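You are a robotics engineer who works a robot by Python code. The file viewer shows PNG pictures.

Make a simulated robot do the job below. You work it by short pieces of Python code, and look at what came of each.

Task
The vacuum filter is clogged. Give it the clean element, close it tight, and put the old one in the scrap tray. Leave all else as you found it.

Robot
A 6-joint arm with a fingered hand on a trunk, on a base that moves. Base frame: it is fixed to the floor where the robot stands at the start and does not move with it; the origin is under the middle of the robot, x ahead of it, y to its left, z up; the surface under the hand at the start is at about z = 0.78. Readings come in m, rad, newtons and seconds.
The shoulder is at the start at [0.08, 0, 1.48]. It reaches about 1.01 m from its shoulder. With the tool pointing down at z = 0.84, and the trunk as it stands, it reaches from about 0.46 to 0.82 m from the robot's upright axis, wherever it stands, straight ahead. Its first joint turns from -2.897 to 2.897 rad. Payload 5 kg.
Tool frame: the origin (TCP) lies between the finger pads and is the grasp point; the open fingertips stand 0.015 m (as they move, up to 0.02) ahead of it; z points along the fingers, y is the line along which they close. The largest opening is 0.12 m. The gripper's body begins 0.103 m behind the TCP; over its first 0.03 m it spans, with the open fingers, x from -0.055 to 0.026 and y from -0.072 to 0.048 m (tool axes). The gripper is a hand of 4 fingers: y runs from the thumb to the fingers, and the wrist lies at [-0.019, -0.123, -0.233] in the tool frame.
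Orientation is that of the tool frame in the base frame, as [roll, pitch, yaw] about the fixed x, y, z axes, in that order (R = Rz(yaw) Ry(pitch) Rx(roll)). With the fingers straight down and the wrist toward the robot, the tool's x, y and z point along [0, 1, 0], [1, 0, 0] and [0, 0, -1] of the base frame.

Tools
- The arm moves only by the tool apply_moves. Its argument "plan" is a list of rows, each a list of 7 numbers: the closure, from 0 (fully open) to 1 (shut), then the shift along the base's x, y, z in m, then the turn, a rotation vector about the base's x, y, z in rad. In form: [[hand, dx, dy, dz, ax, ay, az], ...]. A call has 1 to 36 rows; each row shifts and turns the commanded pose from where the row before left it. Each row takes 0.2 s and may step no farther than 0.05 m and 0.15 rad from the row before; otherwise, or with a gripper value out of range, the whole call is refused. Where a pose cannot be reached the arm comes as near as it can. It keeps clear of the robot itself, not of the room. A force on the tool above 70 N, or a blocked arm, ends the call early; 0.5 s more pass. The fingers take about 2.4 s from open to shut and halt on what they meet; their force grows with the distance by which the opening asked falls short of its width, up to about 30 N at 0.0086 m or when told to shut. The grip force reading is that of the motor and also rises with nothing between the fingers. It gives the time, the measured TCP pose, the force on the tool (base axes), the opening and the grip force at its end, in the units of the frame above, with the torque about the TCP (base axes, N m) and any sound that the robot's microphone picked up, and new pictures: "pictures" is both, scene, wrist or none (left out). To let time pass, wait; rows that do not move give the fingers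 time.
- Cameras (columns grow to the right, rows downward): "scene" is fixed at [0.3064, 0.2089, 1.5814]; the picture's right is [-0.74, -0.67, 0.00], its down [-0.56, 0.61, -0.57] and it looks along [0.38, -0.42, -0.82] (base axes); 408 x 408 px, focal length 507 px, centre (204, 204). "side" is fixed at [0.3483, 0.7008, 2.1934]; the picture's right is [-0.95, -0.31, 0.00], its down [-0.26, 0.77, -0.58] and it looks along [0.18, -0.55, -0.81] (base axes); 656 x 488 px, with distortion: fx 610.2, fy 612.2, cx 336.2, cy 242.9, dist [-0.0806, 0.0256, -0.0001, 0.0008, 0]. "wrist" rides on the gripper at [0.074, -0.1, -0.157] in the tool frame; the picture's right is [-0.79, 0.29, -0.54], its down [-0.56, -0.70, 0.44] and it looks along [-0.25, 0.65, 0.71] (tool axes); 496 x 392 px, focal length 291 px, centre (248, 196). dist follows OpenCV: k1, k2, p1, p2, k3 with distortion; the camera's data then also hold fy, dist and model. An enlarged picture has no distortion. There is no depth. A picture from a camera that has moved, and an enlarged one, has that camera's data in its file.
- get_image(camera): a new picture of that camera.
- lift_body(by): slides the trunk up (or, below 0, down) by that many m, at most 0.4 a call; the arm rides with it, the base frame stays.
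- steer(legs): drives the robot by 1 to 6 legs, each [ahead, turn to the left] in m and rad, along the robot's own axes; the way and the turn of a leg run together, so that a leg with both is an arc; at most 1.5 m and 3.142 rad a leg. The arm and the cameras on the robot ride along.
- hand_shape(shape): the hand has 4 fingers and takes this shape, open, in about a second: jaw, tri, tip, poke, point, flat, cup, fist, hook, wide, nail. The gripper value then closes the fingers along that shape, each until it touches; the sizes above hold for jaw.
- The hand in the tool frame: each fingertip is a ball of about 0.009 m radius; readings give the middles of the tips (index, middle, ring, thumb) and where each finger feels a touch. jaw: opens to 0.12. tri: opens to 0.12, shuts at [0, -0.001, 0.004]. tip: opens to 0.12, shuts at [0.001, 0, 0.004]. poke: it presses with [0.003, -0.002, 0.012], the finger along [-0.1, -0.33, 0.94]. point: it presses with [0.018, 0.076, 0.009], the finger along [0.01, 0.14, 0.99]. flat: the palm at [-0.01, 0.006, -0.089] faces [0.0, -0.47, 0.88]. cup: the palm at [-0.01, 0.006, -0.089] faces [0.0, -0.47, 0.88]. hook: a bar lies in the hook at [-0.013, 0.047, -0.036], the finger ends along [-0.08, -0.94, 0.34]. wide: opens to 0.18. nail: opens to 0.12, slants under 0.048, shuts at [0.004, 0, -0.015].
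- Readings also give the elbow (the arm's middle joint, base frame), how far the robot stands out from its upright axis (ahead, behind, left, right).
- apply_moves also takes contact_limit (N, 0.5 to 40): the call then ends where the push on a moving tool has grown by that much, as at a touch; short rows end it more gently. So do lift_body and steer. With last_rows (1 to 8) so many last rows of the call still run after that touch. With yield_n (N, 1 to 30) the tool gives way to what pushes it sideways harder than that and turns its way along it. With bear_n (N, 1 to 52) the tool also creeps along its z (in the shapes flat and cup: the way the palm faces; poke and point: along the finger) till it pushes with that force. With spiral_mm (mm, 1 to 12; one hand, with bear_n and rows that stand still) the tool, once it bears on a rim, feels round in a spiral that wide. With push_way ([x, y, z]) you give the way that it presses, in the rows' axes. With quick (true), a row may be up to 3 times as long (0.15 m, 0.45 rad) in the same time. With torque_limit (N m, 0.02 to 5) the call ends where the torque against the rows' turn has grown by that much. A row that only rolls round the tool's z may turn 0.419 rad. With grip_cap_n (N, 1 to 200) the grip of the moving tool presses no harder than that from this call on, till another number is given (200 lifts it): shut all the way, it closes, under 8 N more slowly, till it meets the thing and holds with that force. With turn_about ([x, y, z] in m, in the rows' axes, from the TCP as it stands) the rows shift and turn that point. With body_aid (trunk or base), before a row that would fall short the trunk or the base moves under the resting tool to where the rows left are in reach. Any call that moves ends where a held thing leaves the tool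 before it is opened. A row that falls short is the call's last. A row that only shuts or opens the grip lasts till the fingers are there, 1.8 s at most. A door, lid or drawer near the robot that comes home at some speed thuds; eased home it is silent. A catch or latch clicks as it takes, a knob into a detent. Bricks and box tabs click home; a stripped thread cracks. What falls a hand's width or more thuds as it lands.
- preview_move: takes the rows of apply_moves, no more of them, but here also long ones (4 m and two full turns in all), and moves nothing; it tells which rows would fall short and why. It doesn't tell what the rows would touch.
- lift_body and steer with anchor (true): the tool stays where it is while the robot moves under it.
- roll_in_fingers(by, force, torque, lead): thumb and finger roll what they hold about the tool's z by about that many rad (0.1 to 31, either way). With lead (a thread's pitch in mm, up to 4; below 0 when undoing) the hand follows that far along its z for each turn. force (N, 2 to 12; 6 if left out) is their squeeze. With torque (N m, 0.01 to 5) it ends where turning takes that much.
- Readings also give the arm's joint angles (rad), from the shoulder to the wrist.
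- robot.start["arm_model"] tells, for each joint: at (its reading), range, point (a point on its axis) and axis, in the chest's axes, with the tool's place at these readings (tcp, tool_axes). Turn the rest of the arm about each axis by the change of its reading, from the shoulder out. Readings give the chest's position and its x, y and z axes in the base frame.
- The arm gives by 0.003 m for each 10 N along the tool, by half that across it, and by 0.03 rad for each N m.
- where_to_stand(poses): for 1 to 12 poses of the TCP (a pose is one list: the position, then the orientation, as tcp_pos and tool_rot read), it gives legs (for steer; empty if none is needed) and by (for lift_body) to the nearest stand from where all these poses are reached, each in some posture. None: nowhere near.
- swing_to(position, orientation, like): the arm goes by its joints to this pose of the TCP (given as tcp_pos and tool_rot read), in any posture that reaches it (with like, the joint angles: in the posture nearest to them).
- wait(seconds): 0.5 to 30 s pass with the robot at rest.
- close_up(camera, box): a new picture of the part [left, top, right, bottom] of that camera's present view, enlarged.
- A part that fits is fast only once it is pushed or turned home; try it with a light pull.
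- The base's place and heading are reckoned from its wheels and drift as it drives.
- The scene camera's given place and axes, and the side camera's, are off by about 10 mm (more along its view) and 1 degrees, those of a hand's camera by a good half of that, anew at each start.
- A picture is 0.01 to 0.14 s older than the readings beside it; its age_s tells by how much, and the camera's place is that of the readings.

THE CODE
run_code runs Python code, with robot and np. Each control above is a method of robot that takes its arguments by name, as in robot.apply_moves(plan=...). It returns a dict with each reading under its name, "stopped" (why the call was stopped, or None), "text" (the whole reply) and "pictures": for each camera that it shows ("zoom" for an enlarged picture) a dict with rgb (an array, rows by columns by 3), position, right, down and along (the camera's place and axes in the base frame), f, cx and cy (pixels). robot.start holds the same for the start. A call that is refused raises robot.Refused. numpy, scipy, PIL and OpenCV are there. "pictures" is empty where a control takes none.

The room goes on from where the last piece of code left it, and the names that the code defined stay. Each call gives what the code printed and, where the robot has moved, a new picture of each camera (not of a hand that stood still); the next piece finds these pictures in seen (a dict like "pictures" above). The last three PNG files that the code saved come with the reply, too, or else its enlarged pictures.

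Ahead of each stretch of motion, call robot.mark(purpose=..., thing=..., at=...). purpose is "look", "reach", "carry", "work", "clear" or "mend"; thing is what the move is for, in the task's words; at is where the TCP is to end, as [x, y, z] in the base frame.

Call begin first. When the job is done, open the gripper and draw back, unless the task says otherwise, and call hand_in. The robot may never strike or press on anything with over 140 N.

Request:
begin()

```text
The code runs in /workdir/runs/start0.
clock: 0.0
tcp_pos: [0.5068, -0.3865, 1.0177]
tool_rot: [3.14, -0.001, 1.572]
force: [-0.2, 1.0, 0.5]
ft_torque: [-0.01, 0.01, -0.01]
finger_gap: 0.1198
grasp_force: 0.1
shape: jaw
fingertips: [[0.0083, 0.0675, 0.0037], [-0.0135, 0.0691, 0.0044], [-0.0358, 0.0689, -0.0004], [-0.0007, -0.0694, 0.0016]]
joint angles: [0.929, 0.393, 0.0, 1.691, 0.504, -1.649, -0.775]
elbow: [0.1953, -0.155, 1.1164]
trunk travel left (down, up): [-0.759, 0.081]
robot x, y, heading: [0.0003, -0.002, -0.0]
stands out: [0.599, 0.296, 0.338, 0.461]
chest position: [0.0005, -0.0002, 1.4796]
chest axes: [[1.0, 0.0, -0.0001], [0.0, 1.0, 0.0001], [0.0001, -0.0001, 1.0]]
at 0 s; pictures: scene, wrist, side
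```

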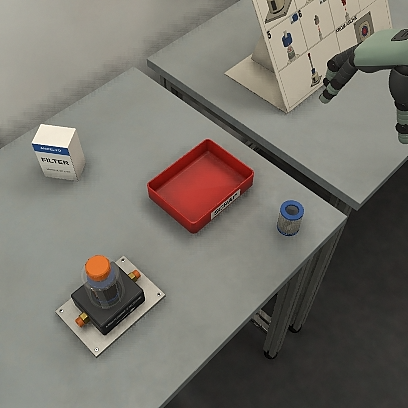

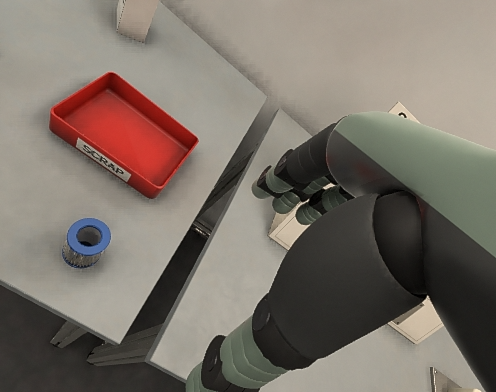

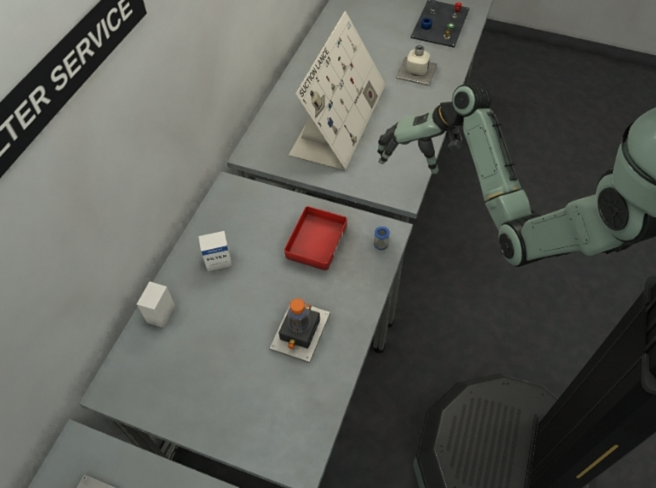

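```python
import json
print({k:(v if k not in('pictures',) else None) for k,v in robot.start.items() if k!='text'})
from PIL import Image
def sv(r,name,key='zoom'):
    Image.fromarray(r['pictures'][key]['rgb']).save(name)
z1=robot.close_up(camera='scene',box=[50,240,170,360]); sv(z1,'a.png')
z2=robot.close_up(camera='scene',box=[255,180,325,250]); sv(z2,'b.png')
z3=robot.close_up(camera='side',box=[255,280,345,370]); sv(z3,'c.png')
print({k:v for k,v in z1['pictures']['zoom'].items() if k!='rgb'}, z1['pictures']['zoom']['rgb'].shape)
```

```text
{'stopped': None, 'clock': 0.0, 'tcp_pos': [0.5068, -0.3865, 1.0177], 'tool_rot': [3.14, -0.001, 1.572], 'force': [-0.2, 1.0, 0.5], 'ft_torque': [-0.01, 0.01, -0.01], 'finger_gap': 0.1198, 'grasp_force': 0.1, 'shape': 'jaw', 'fingertips': [[0.0083, 0.0675, 0.0037], [-0.0135, 0.0691, 0.0044], [-0.0358, 0.0689, -0.0004], [-0.0007, -0.0694, 0.0016]], 'joint angles': [0.929, 0.393, 0.0, 1.691, 0.504, -1.649, -0.775], 'elbow': [0.1953, -0.155, 1.1164], 'trunk travel left (down, up)': [-0.759, 0.081], 'robot x, y, heading': [0.0003, -0.002, -0.0], 'stands out': [0.599, 0.296, 0.338, 0.461], 'chest position': [0.0005, -0.0002, 1.4796], 'chest axes': [[1.0, 0.0, -0.0001], [0.0, 1.0, 0.0001], [0.0001, -0.0001, 1.0]], 'pictures': None, 'arm_model': {'at': [0.92782, 0.3934, 0.0, 1.69105, 0.5037, -1.64899, -0.77423], 'range': [[-2.86234, 2.86234], [-1.15192, 2.16421], [0.0, 0.0], [0.03491, 2.56563], [-2.86234, 2.86234], [-2.00713, 2.00713], [-3.00197, 3.00197]], 'point': [[0.0799, 0.0002, 0.1051], [0.0799, 0.0002, 0.0001], [0.108, -0.0373, -0.1127], [0.1949, -0.1534, -0.3611], [0.2631, -0.2444, -0.3413], [0.3838, -0.4055, -0.2277], [0.4259, -0.4055, -0.2836]], 'axis': [[0.0001, -0.0001, -1.0], [-0.8003, -0.5996, 0.0], [0.0, 0.0, 0.0], [-0.8003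, -0.5996, 0.0], [0.5222, -0.697, 0.4915], [-0.5587, -0.715, -0.4203], [0.6016, -0.0004, -0.7988]], 'slides': [False, False, False, False, False, False, False], 'tcp': [0.5067, -0.3862, -0.4608], 'tool_axes': [[0.0002, 1.0, -0.0004], [1.0, -0.0002, -0.0003], [-0.0003, -0.0004, -1.0]]}}
{'position': array([0.3064, 0.2089, 1.5814]), 'right': array([-0.739 , -0.6737,  0.    ]), 'down': array([-0.5558,  0.6097, -0.5651]), 'along': array([ 0.3807, -0.4176, -0.825 ]), 'f': 1723.7, 'cx': 523.6, 'cy': -122.4, 'age_s': 0.046} (408, 408, 3)
at 0 s; pictures: a.png, b.png, c.png
```

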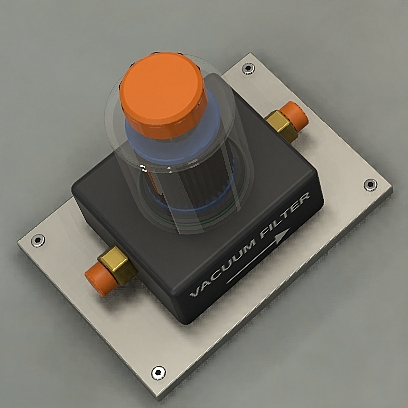

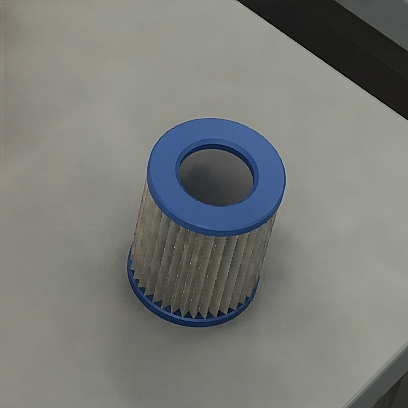

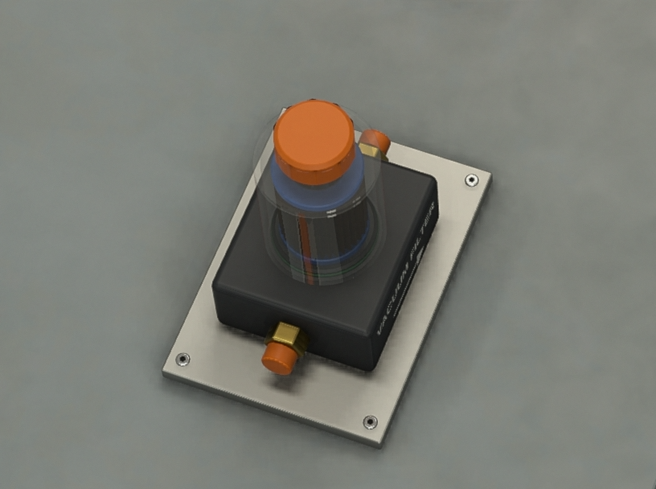

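```python
z1=robot.close_up(camera='scene',box=[15,105,105,195]); sv(z1,'a.png')
z2=robot.close_up(camera='side',box=[120,210,260,340]); sv(z2,'b.png')
z3=robot.close_up(camera='side',box=[270,0,490,180]); sv(z3,'c.png')
```

```text
at 0 s; pictures: a.png, b.png, c.png
```

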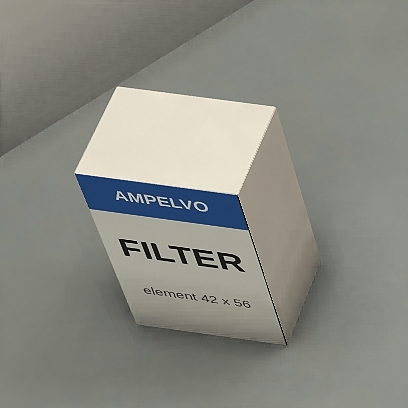

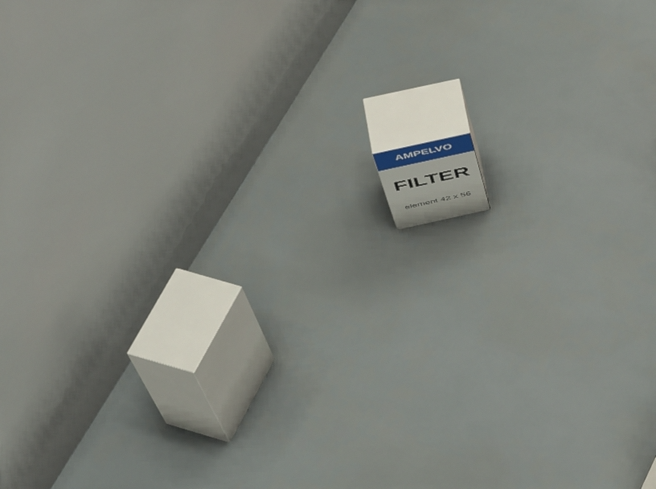

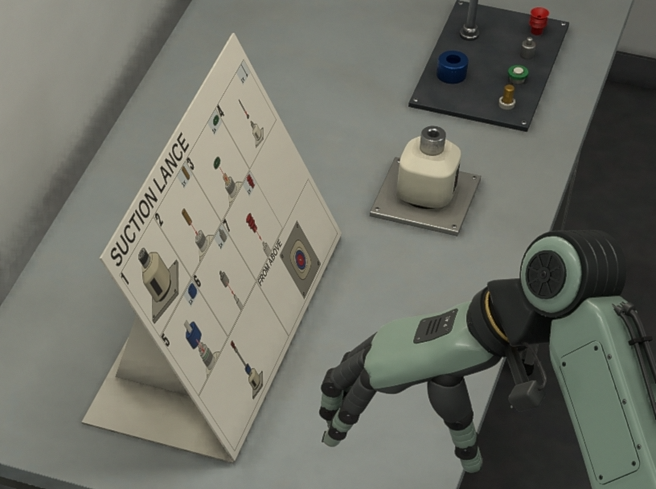

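```python
z1=robot.close_up(camera='wrist',box=[45,205,130,280]); sv(z1,'a.png')
z2=robot.close_up(camera='side',box=[270,185,410,290]); sv(z2,'b.png')
z3=robot.close_up(camera='scene',box=[68,248,136,316]); sv(z3,'c.png')
```

```text
at 0 s; pictures: a.png, b.png, c.png
```

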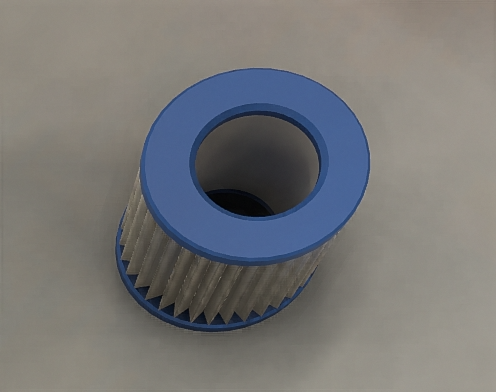

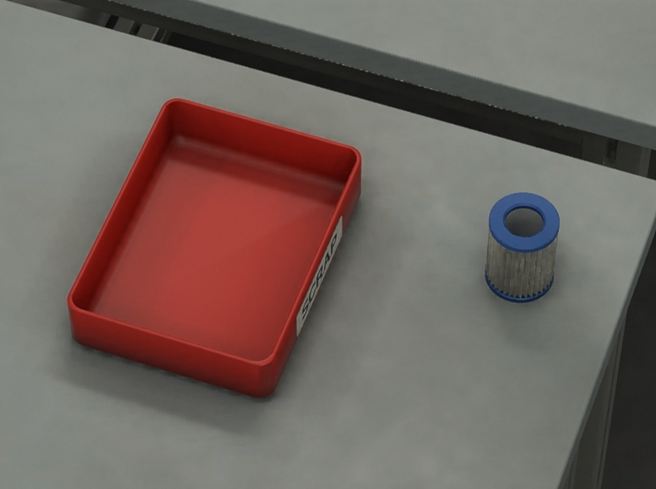

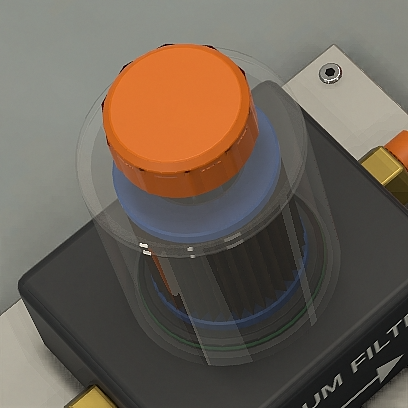

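```python
import cv2
from scipy.spatial.transform import Rotation as Rot
def ray(p,u,v):
    d=np.array(p['along'])+np.array(p['right'])*(u-p['cx'])/p['f']+np.array(p['down'])*(v-p['cy'])/p.get('fy',p['f'])
    return np.array(p['position'],float),d/np.linalg.norm(d)
def proj(p,X):
    d=np.array(X,float)-p['position']
    z=d@p['along']
    return np.stack([p['cx']+p['f']*(d@p['right'])/z, p['cy']+p.get('fy',p['f'])*(d@p['down'])/z],-1)
def onz(p,u,v,z):
    o,d=ray(p,u,v); return o+d*(z-o[2])/d[2]
def tri(*obs):
    A=np.zeros((3,3));b=np.zeros(3);R=[]
    for p,u,v in obs:
        o,d=ray(p,u,v);M=np.eye(3)-np.outer(d,d);A+=M;b+=M@o;R.append((o,M))
    X=np.linalg.solve(A,b)
    return X,[round(float(np.linalg.norm(M@(X-o))),4) for o,M in R]
def zoom(cam,box,name=None,scale=1):
    p=robot.close_up(camera=cam,box=box)['pictures']['zoom']
    if name:
        im=Image.fromarray(p['rgb'])
        if scale!=1: im=im.resize((im.width*scale,im.height*scale),Image.LANCZOS)
        im.save(name)
    return p
S1=zoom('scene',[50,240,170,360]); D1=zoom('side',[255,280,345,370])
S2=zoom('scene',[255,180,325,250]); D2=zoom('side',[270,185,410,290]); W2=zoom('wrist',[45,205,130,280])
np.set_printoptions(precision=4,suppress=True)
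print('knob',tri((S1,161,89),(D1,314,134)))
print('screws',tri((S1,38,240),(D1,183,359)),tri((S1,158,372),(D1,370,422)),tri((S1,370,185),(D1,472,180)))
print('elem top',tri((S2,216,174),(D2,524,219)),tri((S2,216,174),(W2,255,162)),tri((D2,524,219),(W2,255,162)),tri((S2,216,174),(D2,524,219),(W2,255,162)))
print({k:v for k,v in robot.start['pictures']['side'].items() if k!='rgb'})
print({k:v for k,v in robot.start['pictures']['wrist'].items() if k!='rgb'})
a=zoom('side',[272,292,326,350],'a.png',1)
b=zoom('scene',[310,10,408,150],'b.png',2)
c=zoom('side',[365,100,465,180],'c.png',1)
```

```text
knob (array([0.6532, 0.0568, 0.9348]), [0.0094, 0.0094])
screws (array([0.6983, 0.1226, 0.8148]), [0.0091, 0.0091]) (array([0.6047, 0.1278, 0.8238]), [0.0087, 0.0087]) (array([ 0.6007, -0.0021,  0.8216]), [0.0103, 0.0103])
elem top (array([ 0.5361, -0.2806,  0.8314]), [0.0129, 0.0129]) (array([ 0.537 , -0.2786,  0.8148]), [0.0037, 0.0037]) (array([ 0.5357, -0.2829,  0.8442]), [0.0055, 0.0055]) (array([ 0.5357, -0.2806,  0.8312]), [0.0126, 0.0132, 0.0008])
{'position': array([0.3483, 0.7008, 2.1934]), 'right': array([-0.9497, -0.3133,  0.    ]), 'down': array([-0.2552,  0.7736, -0.58  ]), 'along': array([ 0.1817, -0.5508, -0.8146]), 'f': 610.2, 'cx': 336.2, 'cy': 242.9, 'fy': 612.2, 'dist': array([-0.0806,  0.0256, -0.0001,  0.0008,  0.    ]), 'model': 'radial', 'age_s': 0.055}
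{'position': array([ 0.4061, -0.314 ,  1.1777]), 'right': array([ 0.2897, -0.7894,  0.5412]), 'down': array([-0.7002, -0.5603, -0.4425]), 'along': array([ 0.6525, -0.2507, -0.7151]), 'f': 291.3, 'cx': 248.0, 'cy': 196.0, 'age_s': 0.032}
at 0 s; pictures: a.png, b.png, c.png
```

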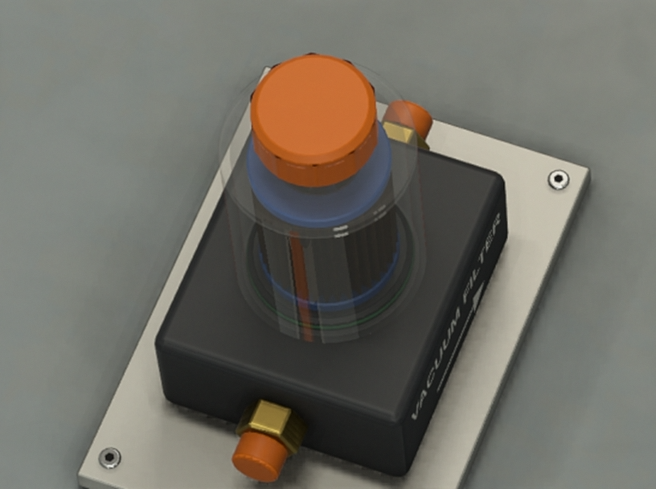

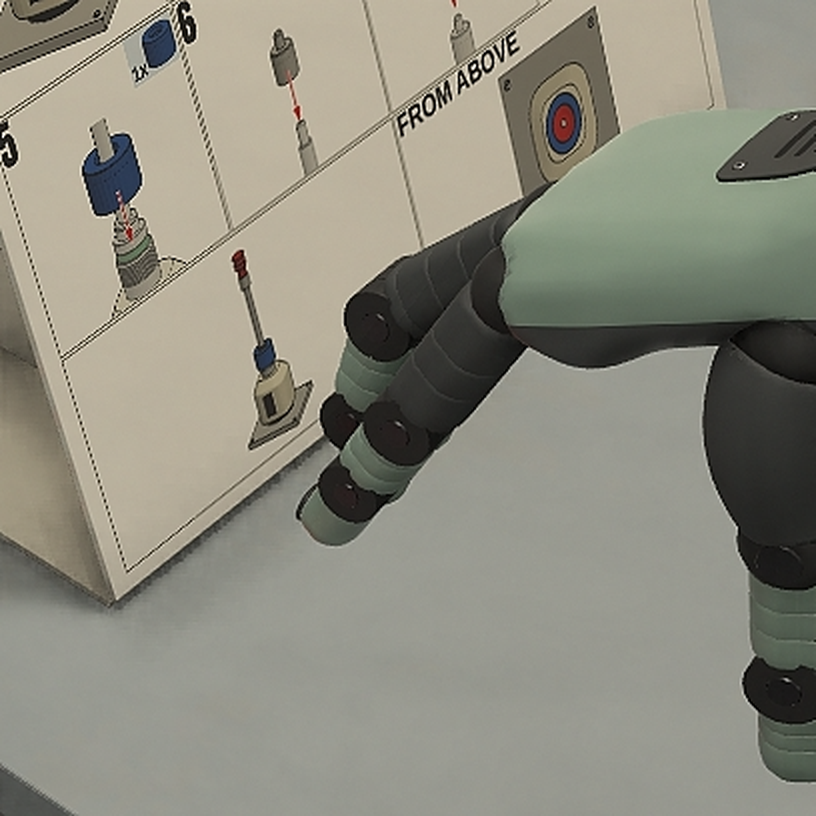

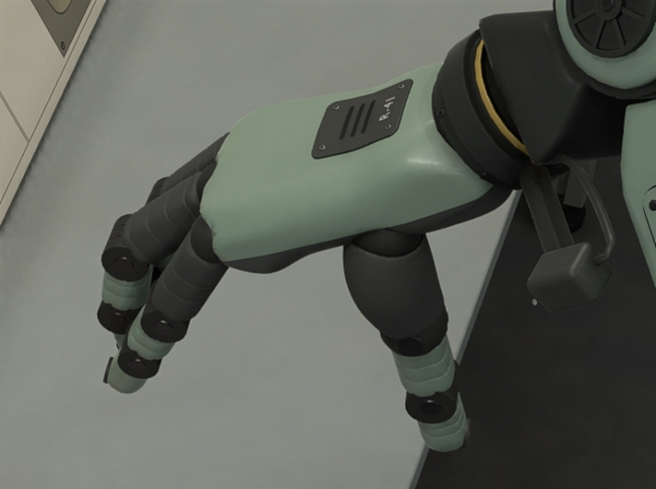

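```python
S3=zoom('scene',[135,130,265,260],'a.png',2)
W3=zoom('wrist',[30,55,220,205],'b.png',2)
D3=zoom('side',[270,195,370,275],'c.png',1)
for p in (S3,W3,D3): print(p['rgb'].shape,p['f'])
```

```text
(408, 408, 3) 1591.1
(392, 496, 3) 760.4
(489, 656, 3) 3735.9
at 0 s; pictures: a.png, b.png, c.png
```

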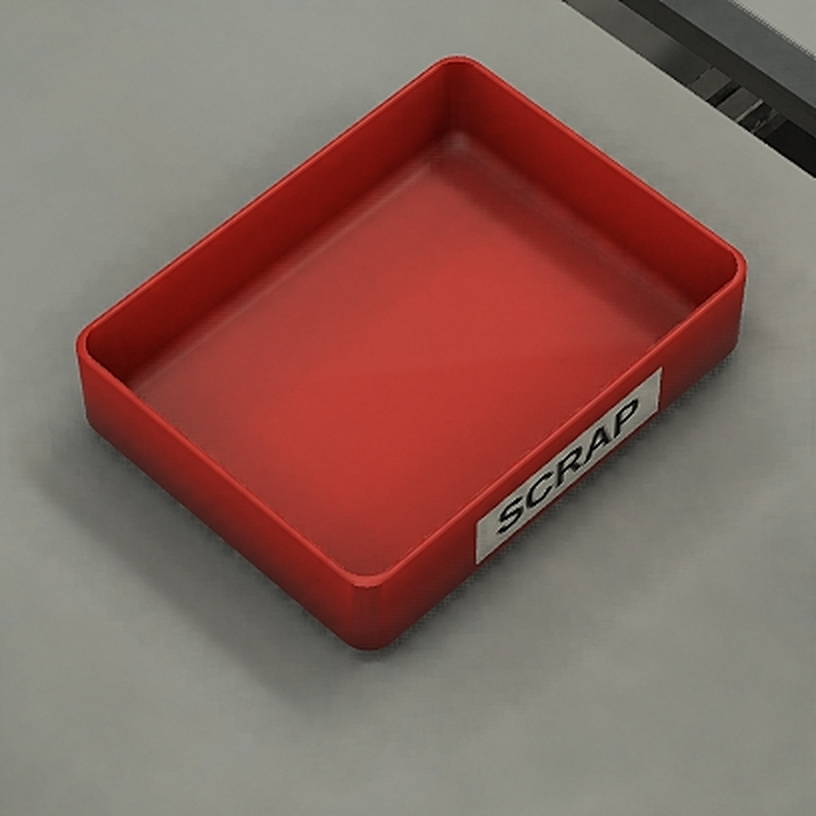

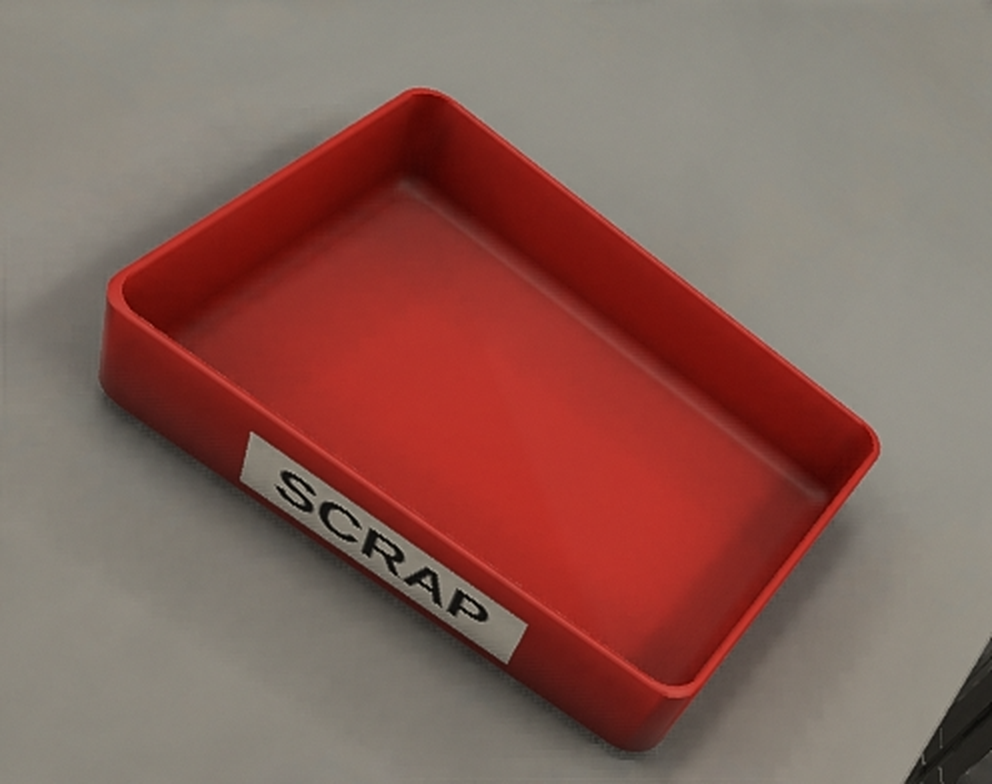

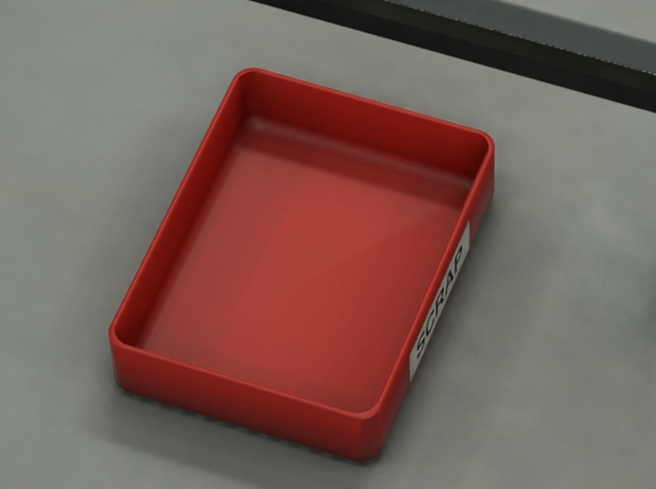

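```python
S4=zoom('scene',[15,105,105,195]); D4=zoom('side',[120,210,260,340])
S5=zoom('scene',[300,170,390,260],'a.png',2)
W5=zoom('wrist',[70,290,190,385],'b.png',2)
D5=zoom('side',[365,190,465,265],'c.png',1)
S6=zoom('scene',[310,10,408,150]); D6=zoom('side',[365,100,465,180])
for p in (S6,D6): print(p['rgb'].shape,p['f'],p['cx'],p['cy'])
r0=robot.start
R0=Rot.from_euler('xyz',r0['tool_rot']).as_matrix()
tips=np.array(r0['tcp_pos'])+np.array(r0['fingertips'])@R0.T
print(tips); print(proj(S6,tips)*2, proj(D6,tips))
```

```text
(408, 408, 3) 1477.4 -186.5 565.4
(489, 656, 3) 3692.4 -151.8 868.3
[[ 0.5743 -0.3781  1.0141]
 [ 0.5759 -0.3999  1.0134]
 [ 0.5757 -0.4222  1.0182]
 [ 0.4374 -0.3873  1.016 ]]
[[342.9116 455.7406]
 [382.2264 414.8213]
 [431.3266 361.7783]
 [803.9585 679.8793]] [[133.6852 386.2952]
 [143.5245 351.4606]
 [158.3448 308.5152]
 [449.148  442.504 ]]
at 0 s; pictures: a.png, b.png, c.png
```

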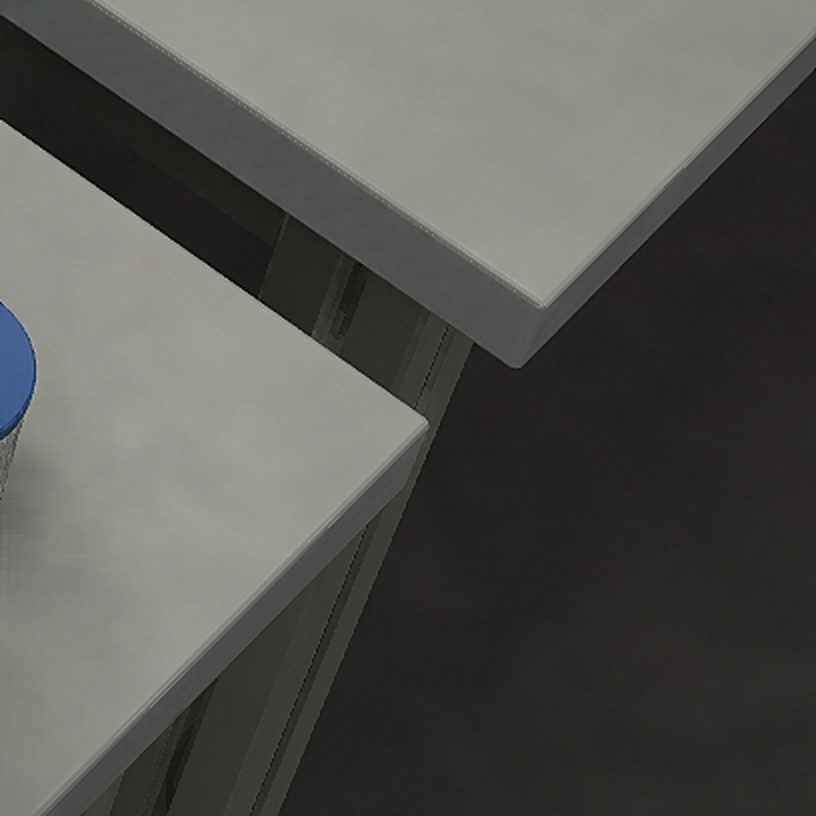

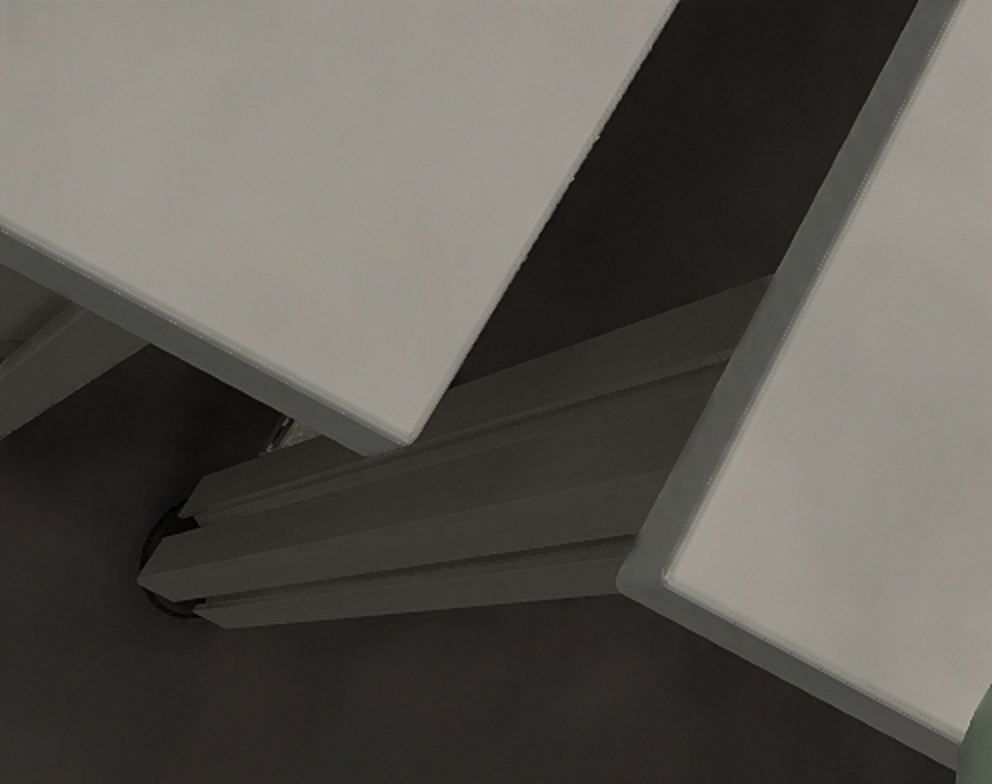

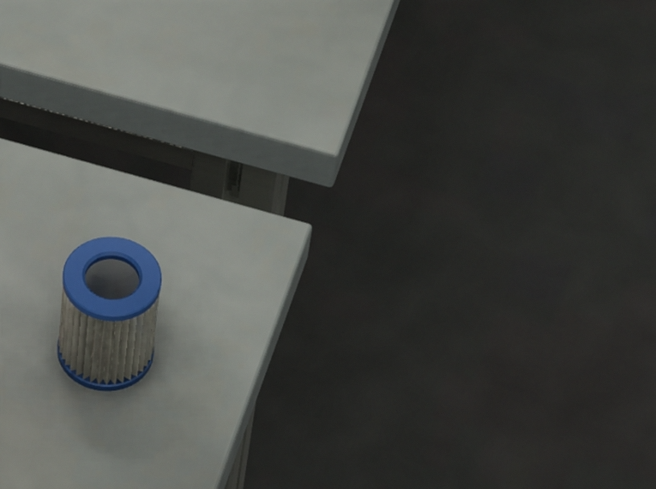

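```python
from scipy.optimize import least_squares
def pose(r): return np.array(r['tcp_pos'],float),Rot.from_euler('xyz',r['tool_rot']).as_matrix()
def tag(p,cam,r=None):
    p['cam']=cam
    if r is not None: p['Rt']=pose(r)[1]
    return p
for p in (S1,S2,S3,S4,S5,S6): tag(p,'scene')
for p in (D1,D2,D3,D4,D5,D6): tag(p,'side')
for p in (W2,W3,W5): tag(p,'wrist',r0)
CAL={'scene':np.zeros(6),'side':np.zeros(6),'wrist':np.zeros(6)}
def corr(p,cal=None):
    c=(cal or CAL)[p['cam']]
    dp,dr=c[:3],c[3:]
    if p['cam']=='wrist': dp=p['Rt']@dp; dr=p['Rt']@dr
    M=Rot.from_rotvec(dr).as_matrix()
    q=dict(p); q['position']=p['position']+dp
    for k in('right','down','along'): q[k]=M@p[k]
    return q
OBS={
'knob':[(S1,161,89),(D1,314,134)],
'sa':[(S1,38,240),(D1,183,359)],'sb':[(S1,158,372),(D1,370,422)],'sc':[(S1,370,185),(D1,472,180)],
'el':[(S2,216.5,174),(D5,112,275),(W2,255,160)],
'lTL':[(S3,238.5,261),(W3,125,216),(D3,410,355)],'lBL':[(S3,238,282.5),(W3,120,241),(D3,410,383)],
'lTR':[(S3,331,183),(W3,263.5,312.5),(D3,469,222)],'lBR':[(S3,329,205.5),(W3,254,332.5),(D3,468,250)],
't1':[(S3,228.5,29.5),(W3,438,221.5),(D3,246,71)],'t2':[(S3,371,131),(W3,341,346),(D3,488,137)],
't3':[(S3,183.5,290.5),(W3,57.5,144),(D3,372,416)],'t4':[(S3,41,173),(W3,211.5,46),(D3,113,338)],
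'c1':[(S5,213.5,211),(W5,205,221.5),(D5,310,226)],'c2':[(S5,270.5,152.5),(W5,334,290.5),(D5,338,156)],
'b1':[(S4,75,173),(D4,372,153)],'b2':[(S4,240,195),(D4,469,133)],'b3':[(S4,276,107),(D4,459,79)],'b4':[(S4,118,87),(D4,363,98)],
}
KNOWN=[(S6,165,258.5,tips[0],0.002),(D6,127,375,tips[0],0.002),(S6,397,375,tips[3],0.002),(D6,443,432,tips[3],0.002)]
EQZ=[('sa','sb',0),('sa','sc',0),('t1','t2',0),('t1','t3',0),('t1','t4',0),('b1','b2',0),('b1','b3',0),('b1','b4',0),('el','c1',0.056),('lTL','lTR',0),('lBL','lBR',0)]
def bundle(verbose=True):
    names=list(OBS)
    X0=[tri(*[(corr(p),u,v) for p,u,v in OBS[n]])[0] for n in names]
    x0=np.concatenate([CAL['scene'],CAL['side'],CAL['wrist']]+X0)
    def un(x): return {'scene':x[:6],'side':x[6:12],'wrist':x[12:18]},dict(zip(names,x[18:].reshape(-1,3)))
    def res(x):
        cal,P=un(x); out=[]
        cache={}
        def C(p):
            if id(p) not in cache: cache[id(p)]=corr(p,cal)
            return cache[id(p)]
        for n in names:
            for p,u,v in OBS[n]:
                q=C(p); z=(P[n]-q['position'])@q['along']
                out+=list((proj(q,P[n])-[u,v])*z/q['f']/0.0006)
        for p,u,v,X,s in KNOWN:
            q=C(p); z=(X-q['position'])@q['along']
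            out+=list((proj(q,X)-[u,v])*z/q['f']/s)
        for a,b,d in EQZ: out.append((P[a][2]-P[b][2]-d)/0.0007)
        for k,sp,sr in(('scene',0.01,0.015),('side',0.01,0.015),('wrist',0.005,0.009)):
            out+=list(cal[k][:3]/sp)+list(cal[k][3:]/sr)
        return np.array(out)
    s=least_squares(res,x0,loss='soft_l1',x_scale=0.01)
    cal,P=un(s.x); CAL.update({k:v.copy() for k,v in cal.items()})
    cov=np.linalg.inv(s.jac.T@s.jac); sd=np.sqrt(np.diag(cov))[18:].reshape(-1,3)
    if verbose:
        print('rms',np.sqrt(np.mean(s.fun**2)),np.abs(s.fun).max()); print(CAL)
        for n,e in zip(names,sd): print(n,P[n],e)
    return P
P=bundle()
```

```text
rms 0.5035859570301355 2.5537767207585373
{'scene': array([ 0.0021, -0.0048,  0.0003, -0.0152, -0.0063,  0.0038]), 'side': array([ 0.0004,  0.0042, -0.0047, -0.0009, -0.0013, -0.0059]), 'wrist': array([ 0.0011,  0.0055,  0.0018,  0.0004, -0.0064, -0.0049])}
knob [0.6603 0.0461 0.9232] [0.0037 0.0036 0.006 ]
sa [0.7086 0.1103 0.7961] [0.0044 0.0037 0.0063]
sb [0.6158 0.1135 0.7961] [0.004  0.0035 0.0064]
sc [ 0.6111 -0.0195  0.7962] [0.0034 0.0035 0.0063]
el [ 0.5364 -0.282   0.8413] [0.0021 0.0038 0.0055]
lTL [ 0.6482 -0.1914  0.8166] [0.0028 0.0036 0.0056]
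lBL [ 0.6483 -0.1915  0.794 ] [0.0029 0.0036 0.0058]
lTR [ 0.6456 -0.271   0.8165] [0.0026 0.0039 0.0056]
lBR [ 0.6459 -0.2713  0.7938] [0.0027 0.0039 0.0058]
t1 [ 0.7695 -0.316   0.8252] [0.0034 0.0044 0.0057]
t2 [ 0.6496 -0.3131  0.8252] [0.0025 0.0041 0.0056]
t3 [ 0.6537 -0.1503  0.8255] [0.003  0.0035 0.0057]
t4 [ 0.7741 -0.1537  0.8254] [0.0037 0.0038 0.0057]
c1 [ 0.4682 -0.377   0.7852] [0.0018 0.0043 0.0055]
c2 [ 0.4665 -0.4186  0.7859] [0.0019 0.0049 0.0062]
b1 [ 0.9654 -0.0483  0.8835] [0.0052 0.0043 0.0059]
b2 [ 0.9077 -0.0857  0.8833] [0.0046 0.0042 0.006 ]
b3 [ 0.9341 -0.1266  0.8836] [0.0047 0.0043 0.006 ]
b4 [ 0.9919 -0.0896  0.8836] [0.0053 0.0045 0.006 ]
at 0 s; pictures: none, as the robot has not moved
```

```python
def circ(c,r,n=90):
    t=np.linspace(0,2*np.pi,n); return np.array(c)+np.stack([r*np.cos(t),r*np.sin(t),0*t],1)
def overlay(p,curves,name,scale=2,pts=(),gain=1.0):
    q=corr(p); im=cv2.resize(np.clip(p['rgb']*gain,0,255).astype(np.uint8),None,fx=scale,fy=scale,interpolation=cv2.INTER_CUBIC)
    cols=[(0,255,0),(255,255,0),(0,255,255),(255,0,255),(255,255,255),(255,0,0)]
    for i,c in enumerate(curves):
        uv=(proj(q,c))*scale
        for a in uv: cv2.circle(im,(int(round(a[0])),int(round(a[1]))),1,cols[i%6],-1)
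    for X in pts:
        a=proj(q,X)*scale; cv2.drawMarker(im,(int(a[0]),int(a[1])),(255,0,0),cv2.MARKER_CROSS,12,1)
    Image.fromarray(im).save(name)
S7=tag(zoom('scene',[68,248,136,316]),'scene'); D7=tag(zoom('side',[272,292,326,350]),'side')
K=P['knob']
def at(z,c=None): 
    c=K if c is None else c
    return [c[0],c[1],z]
cur=[circ(K,0.018),circ(at(K[2]-0.016),0.018),circ(at(K[2]-0.02),0.029),circ(at(0.835),0.029),circ(at(0.89),0.021)]
overlay(S7,cur,'a.png',2,gain=1.4); overlay(D7,cur,'b.png',2,gain=1.4)
E=P['el']
overlay(S2,[circ(E,0.021),circ(E,0.012),circ(E-[0,0,0.056],0.021)],'c.png')
```

```text
at 0 s; pictures: a.png, b.png, c.png
```

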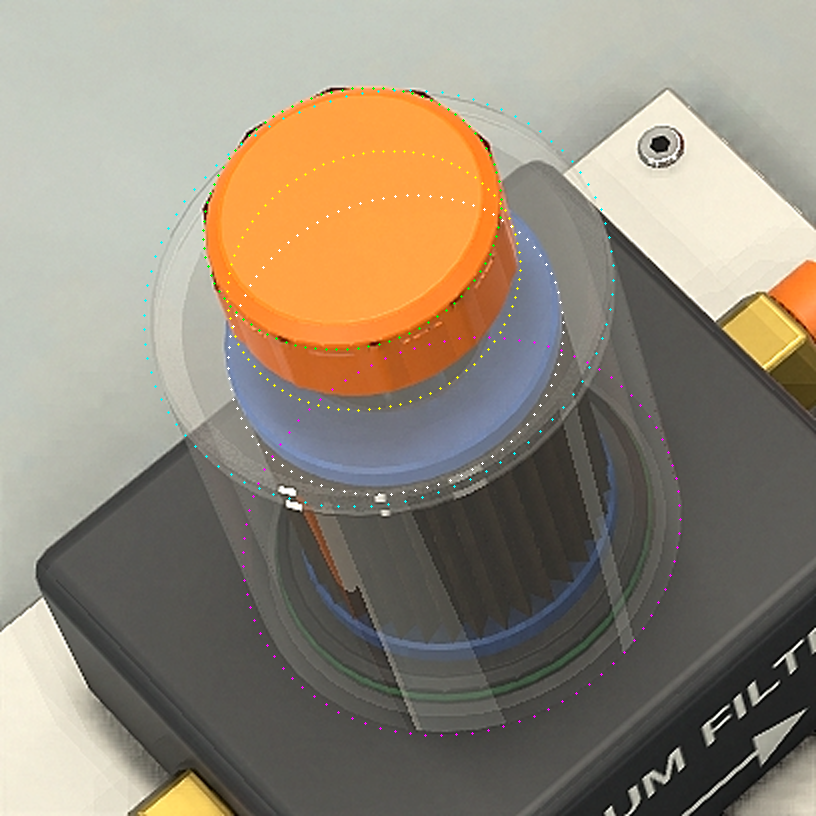

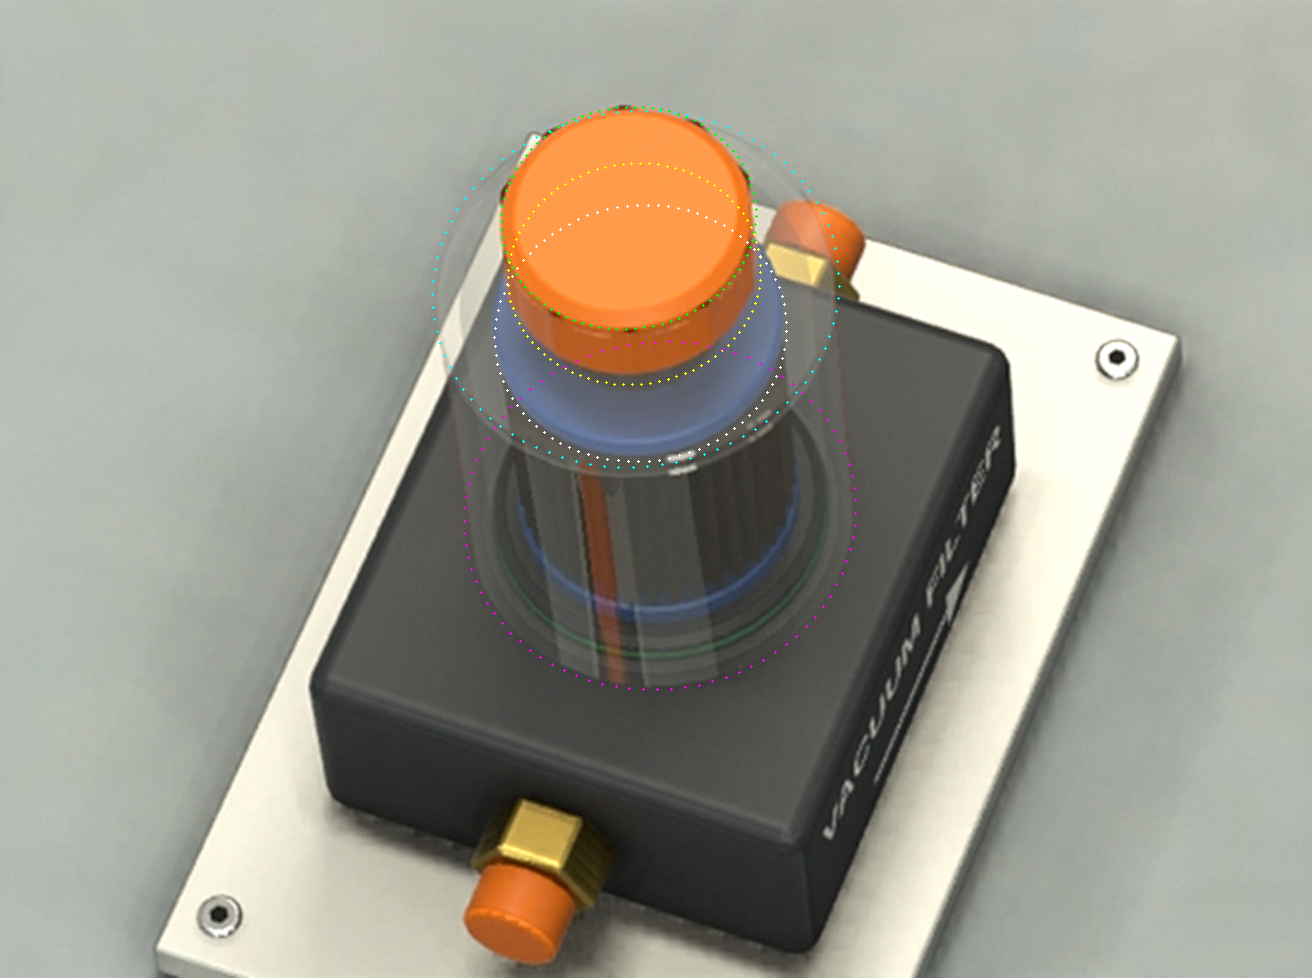

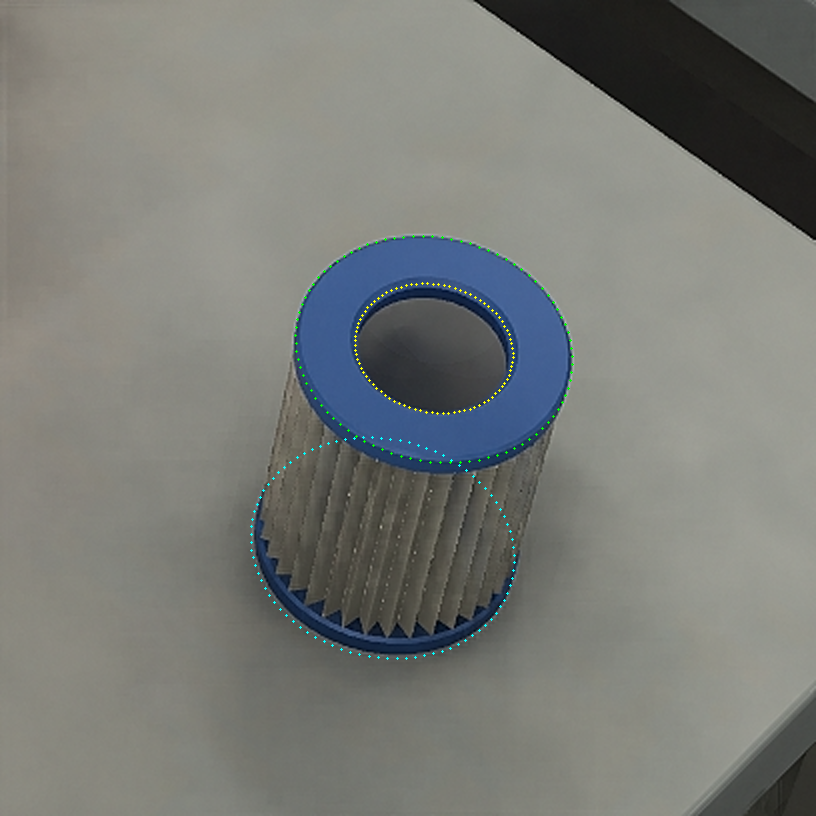

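```python
AM=robot.start['arm_model']
def fk(q,chest=np.array([0.0005,-0.0002,1.4796])):
    R=np.eye(3);t=np.zeros(3);pts=[]
    for i in range(7):
        pts.append(R@np.array(AM['point'][i])+t+chest)
        if i==2: continue
        a=np.array(AM['axis'][i]);a/=np.linalg.norm(a);p=np.array(AM['point'][i])
        Ri=Rot.from_rotvec(a*(q[i]-AM['at'][i])).as_matrix()
        t=R@(p-Ri@p)+t; R=R@Ri
    return R@np.array(AM['tcp'])+t+chest, R@np.array(AM['tool_axes']).T, pts
def Rdown(yaw): return Rot.from_euler('xyz',[np.pi,0,yaw]).as_matrix()
idx=[0,1,3,4,5,6]
def ik(p,R,q0,dz=0):
    lo=np.array(AM['range'])[idx,0];hi=np.array(AM['range'])[idx,1]
    def f(x):
        q=np.zeros(7);q[idx]=x;pp,RR,_=fk(q)
        return np.r_[pp+[0,0,dz]-p,0.3*Rot.from_matrix(RR@R.T).as_rotvec()]
    s=least_squares(f,np.clip(np.array(q0)[idx],lo+1e-4,hi-1e-4),bounds=(lo,hi))
    q=np.zeros(7);q[idx]=s.x;return q,np.linalg.norm(s.fun)
print(fk(AM['at'])[:2])
G=np.array([0.660,0.046,0.915])
for dz in (0,-0.12):
  print('dz',dz)
  qc,e=ik(G,Rdown(np.pi/2),AM['at'],dz)
  for sgn in(1,-1):
    q=qc
    for k in range(0,11):
        y=np.pi/2+sgn*k*0.3
        q,e=ik(G,Rdown(y),q,dz); print(round(y,2),q[idx].round(2),round(e,4))
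```

```text
(array([ 0.5072, -0.3864,  1.0188]), array([[ 0.0002,  1.    , -0.0003],
       [ 1.    , -0.0002, -0.0004],
       [-0.0004, -0.0003, -1.    ]]))
dz 0
1.57 [-0.06  0.2   1.65 -0.04 -1.21  0.06] 0.0
1.87 [ 0.02  0.23  1.62  0.2  -1.23 -0.32] 0.0
2.17 [ 0.08  0.29  1.54  0.4  -1.32 -0.68] 0.0
2.47 [ 0.12  0.37  1.42  0.54 -1.43 -1.  ] 0.0
2.77 [ 0.14  0.46  1.27  0.63 -1.56 -1.29] 0.0
3.07 [ 0.13  0.57  1.08  0.65 -1.67 -1.57] 0.0
3.37 [ 0.11  0.7   0.86  0.62 -1.76 -1.86] 0.0
3.67 [ 0.08  0.85  0.57  0.53 -1.79 -2.16] 0.0
3.97 [ 0.03  1.02  0.21  0.41 -1.72 -2.47] 0.0066
4.27 [-0.02  1.03  0.21  0.28 -1.79 -2.7 ] 0.0171
4.57 [-0.07  1.04  0.21  0.13 -1.83 -2.94] 0.0215
1.57 [-0.06  0.2   1.65 -0.04 -1.21  0.06] 0.0
1.27 [-0.14  0.21  1.64 -0.27 -1.27  0.44] 0.0
0.97 [-0.21  0.25  1.59 -0.46 -1.38  0.79] 0.0
0.67 [-0.26  0.32  1.49 -0.59 -1.53  1.1 ] 0.0
0.37 [-0.29  0.41  1.35 -0.65 -1.67  1.39] 0.0
0.07 [-0.29  0.52  1.18 -0.65 -1.8   1.68] 0.0
-0.23 [-0.28  0.63  0.98 -0.59 -1.9   1.97] 0.0
-0.53 [-0.25  0.76  0.73 -0.48 -1.94  2.28] 0.0
-0.83 [-0.21  0.97  0.32 -0.32 -1.85  2.62] 0.0
-1.13 [-0.17  1.03  0.21 -0.17 -1.83  2.87] 0.0124
-1.43 [-0.09  1.02  0.25 -0.03 -1.87  3.  ] 0.0356
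dz -0.12
1.57 [-0.06  0.3   1.89 -0.04 -1.54  0.05] 0.0
1.87 [ 0.02  0.32  1.85  0.19 -1.56 -0.26] 0.0
2.17 [ 0.08  0.37  1.77  0.39 -1.61 -0.56] 0.0
2.47 [ 0.12  0.44  1.66  0.54 -1.71 -0.83] 0.0
2.77 [ 0.14  0.53  1.52  0.65 -1.81 -1.1 ] 0.0
3.07 [ 0.13  0.62  1.36  0.7  -1.92 -1.37] 0.0
3.37 [ 0.11  0.72  1.16  0.68 -2.01 -1.65] 0.0069
3.67 [ 0.07  0.91  0.76  0.59 -2.01 -2.  ] 0.0276
3.97 [ 0.03  1.09  0.4   0.45 -2.01 -2.35] 0.0245
4.27 [-0.02  1.17  0.22  0.3  -2.01 -2.64] 0.0156
4.57 [-0.07  1.26  0.03  0.13 -1.95 -2.92] 0.0087
1.57 [-0.06  0.3   1.89 -0.04 -1.54  0.05] 0.0
1.27 [-0.14  0.31  1.88 -0.26 -1.59  0.35] 0.0
0.97 [-0.21  0.35  1.82 -0.45 -1.67  0.65] 0.0
0.67 [-0.26  0.41  1.72 -0.6  -1.79  0.92] 0.0
0.37 [-0.29  0.48  1.59 -0.69 -1.92  1.19] 0.0
0.07 [-0.29  0.56  1.43 -0.72 -2.01  1.47] 0.0131
-0.23 [-0.27  0.68  1.15 -0.67 -2.01  1.8 ] 0.048
-0.53 [-0.25  1.06  0.4  -0.49 -2.01  2.28] 0.052
-0.83 [-0.21  1.25  0.03 -0.32 -1.92  2.62] 0.0325
-1.13 [-0.17  1.26  0.03 -0.17 -1.95  2.86] 0.0184
-1.43 [-0.1   1.26  0.03 -0.03 -1.97  3.  ] 0.0321
at 0 s; pictures: none, as the robot has not moved
```

```python
LOG=[]
last=robot.start
def show(r):
    global last
    last=r; LOG.append(r)
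    print({k:r.get(k) for k in('clock','stopped','tcp_pos','tool_rot','force','ft_torque','finger_gap','grasp_force')})
    ex=[l for l in r['text'].split('\n') if not any(l.startswith(s) for s in('clock','tcp_pos','tool_rot','force:','ft_torque','finger_gap','grasp_force','elbow','trunk','robot x','stands','chest','shape'))]
    print('   ',' | '.join(ex))
    return r
def path_rows(p0,R0,way,Rend,h0,h1,vmax=0.04,wmax=0.13,nmin=2,dyaw=None):
    # smooth path through the way points (Catmull-like via pchip), eased at both ends
    from scipy.interpolate import PchipInterpolator
    pts=np.array([p0]+[np.array(w,float) for w in way])
    s=np.r_[0,np.cumsum(np.linalg.norm(np.diff(pts,axis=0),axis=1)+1e-6)]
    f=PchipInterpolator(s/s[-1],pts)
    rv=Rot.from_matrix(Rend@R0.T).as_rotvec()
    for n in range(nmin,37):
        t=np.linspace(0,1,n+1); a=0.25
        v=np.minimum(1,np.minimum((t[:-1]+t[1:])/2,1-(t[:-1]+t[1:])/2)/a+0.15); u=np.r_[0,np.cumsum(v)]/v.sum()
        X=f(u); d=np.diff(X,axis=0); du=np.diff(u)
        if np.linalg.norm(d,axis=1).max()<=vmax and du.max()*np.linalg.norm(rv)<=wmax: break
    return [[float(h0+(h1-h0)*u[i+1])]+list(map(float,d[i]))+list(map(float,rv*du[i])) for i in range(n)]
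HAND=0.0
def go(way,yaw,hand=None,preview=False,R=None,vmax=0.04,wmax=0.13,nmin=2,**kw):
    global HAND
    p0,R0=pose(last); h1=HAND if hand is None else hand
    rows=path_rows(p0,R0,way,Rdown(yaw) if R is None else R,HAND,h1,vmax,wmax,nmin)
    if preview: print(len(rows),robot.preview_move(plan=rows)['text']); return
    r=robot.apply_moves(plan=rows,**kw); HAND=h1
    return show(r)
robot.mark(purpose='reach',thing='knob of the filter bowl',at=[0.660,0.046,0.922])
show(robot.hand_shape(shape='tri'))
go([[0.625,-0.055,1.0]],0.7,0.35,preview=True)
r1=go([[0.625,-0.055,1.0]],0.7,0.35)
```

```text
{'clock': 0.9, 'stopped': None, 'tcp_pos': [0.5067, -0.3865, 1.0178], 'tool_rot': [3.14, -0.001, 1.572], 'force': [0.1, -0.5, -1.2], 'ft_torque': [0.0, 0.0, -0.02], 'finger_gap': 0.1187, 'grasp_force': 0.0}
    fingertips: [[0.0115, 0.0679, 0.0041], [-0.0118, 0.0693, 0.0045], [-0.0337, -0.0096, -0.0626], [-0.0006, -0.07, 0.0019]] | joint angles: [0.929, 0.393, 0.0, 1.691, 0.504, -1.649, -0.775]
11 every row is in reach
fingertips at the last pose, as now bent (base frame): [[0.677, -0.1, 0.996], [0.66, -0.115, 0.995], [0.594, -0.069, 1.064], [0.58, -0.001, 0.999]]
{'clock': 3.6, 'stopped': None, 'tcp_pos': [0.6226, -0.0547, 1.0009], 'tool_rot': [3.139, -0.001, 0.695], 'force': [-0.8, 0.1, 0.3], 'ft_torque': [-0.02, 0.0, 0.02], 'finger_gap': 0.0776, 'grasp_force': 0.0}
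    fingertips: [[0.0113, 0.0468, 0.0044], [-0.0121, 0.047, 0.0056], [-0.0333, -0.008, -0.0652], [0.0, -0.047, 0.0038]] | joint angles: [-0.061, 0.25, 0.0, 1.852, -0.511, -1.665, 0.775] | joints allow a turn about the tool's z of: [0.698, -2.443]
at 4 s; pictures: scene, wrist, side
```

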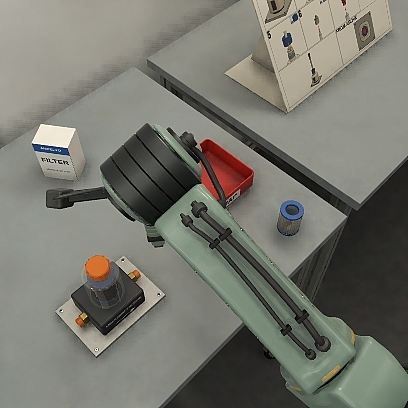

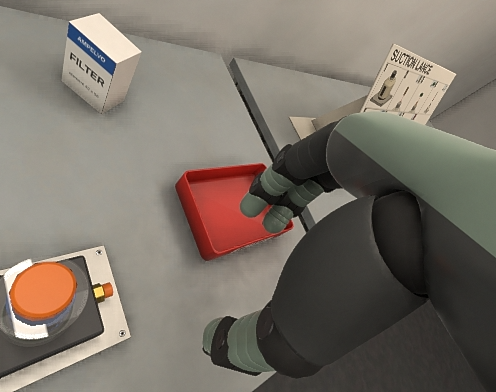

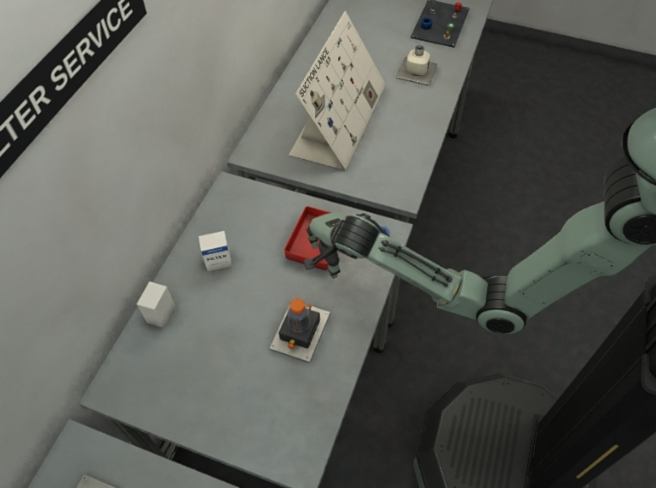

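```python
rw=robot.get_image(camera='wrist'); print(rw['text'])
W8=tag(zoom('wrist',[0,235,150,355],'a.png',2),'wrist',r1)
W9=tag(zoom('wrist',[45,5,185,120],'b.png',2),'wrist',r1)
W10=tag(zoom('wrist',[165,150,305,265],'c.png',2),'wrist',r1)
print(W8['position'], pose(r1)[0]+pose(r1)[1]@[0.074,-0.1,-0.157])
for W,ns in((W8,['knob','sc']),(W9,['b1','b2','b3','b4']),(W10,['t3','t4'])):
    for n in ns: print(n,proj(corr(W),P[n])*2)
```

```text
taken
[0.6158 0.0705 1.158 ] [0.615  0.0697 1.1577]
knob [316.4821 392.3775]
sc [822.4265 675.9885]
b1 [206.5929 144.7767]
b2 [528.2487 428.186 ]
b3 [696.1803 347.7553]
b4 [409.7332  87.8464]
t3 [392.3667 719.2906]
t4 [177.5596 183.2226]
at 4 s; pictures: a.png, b.png, c.png
```

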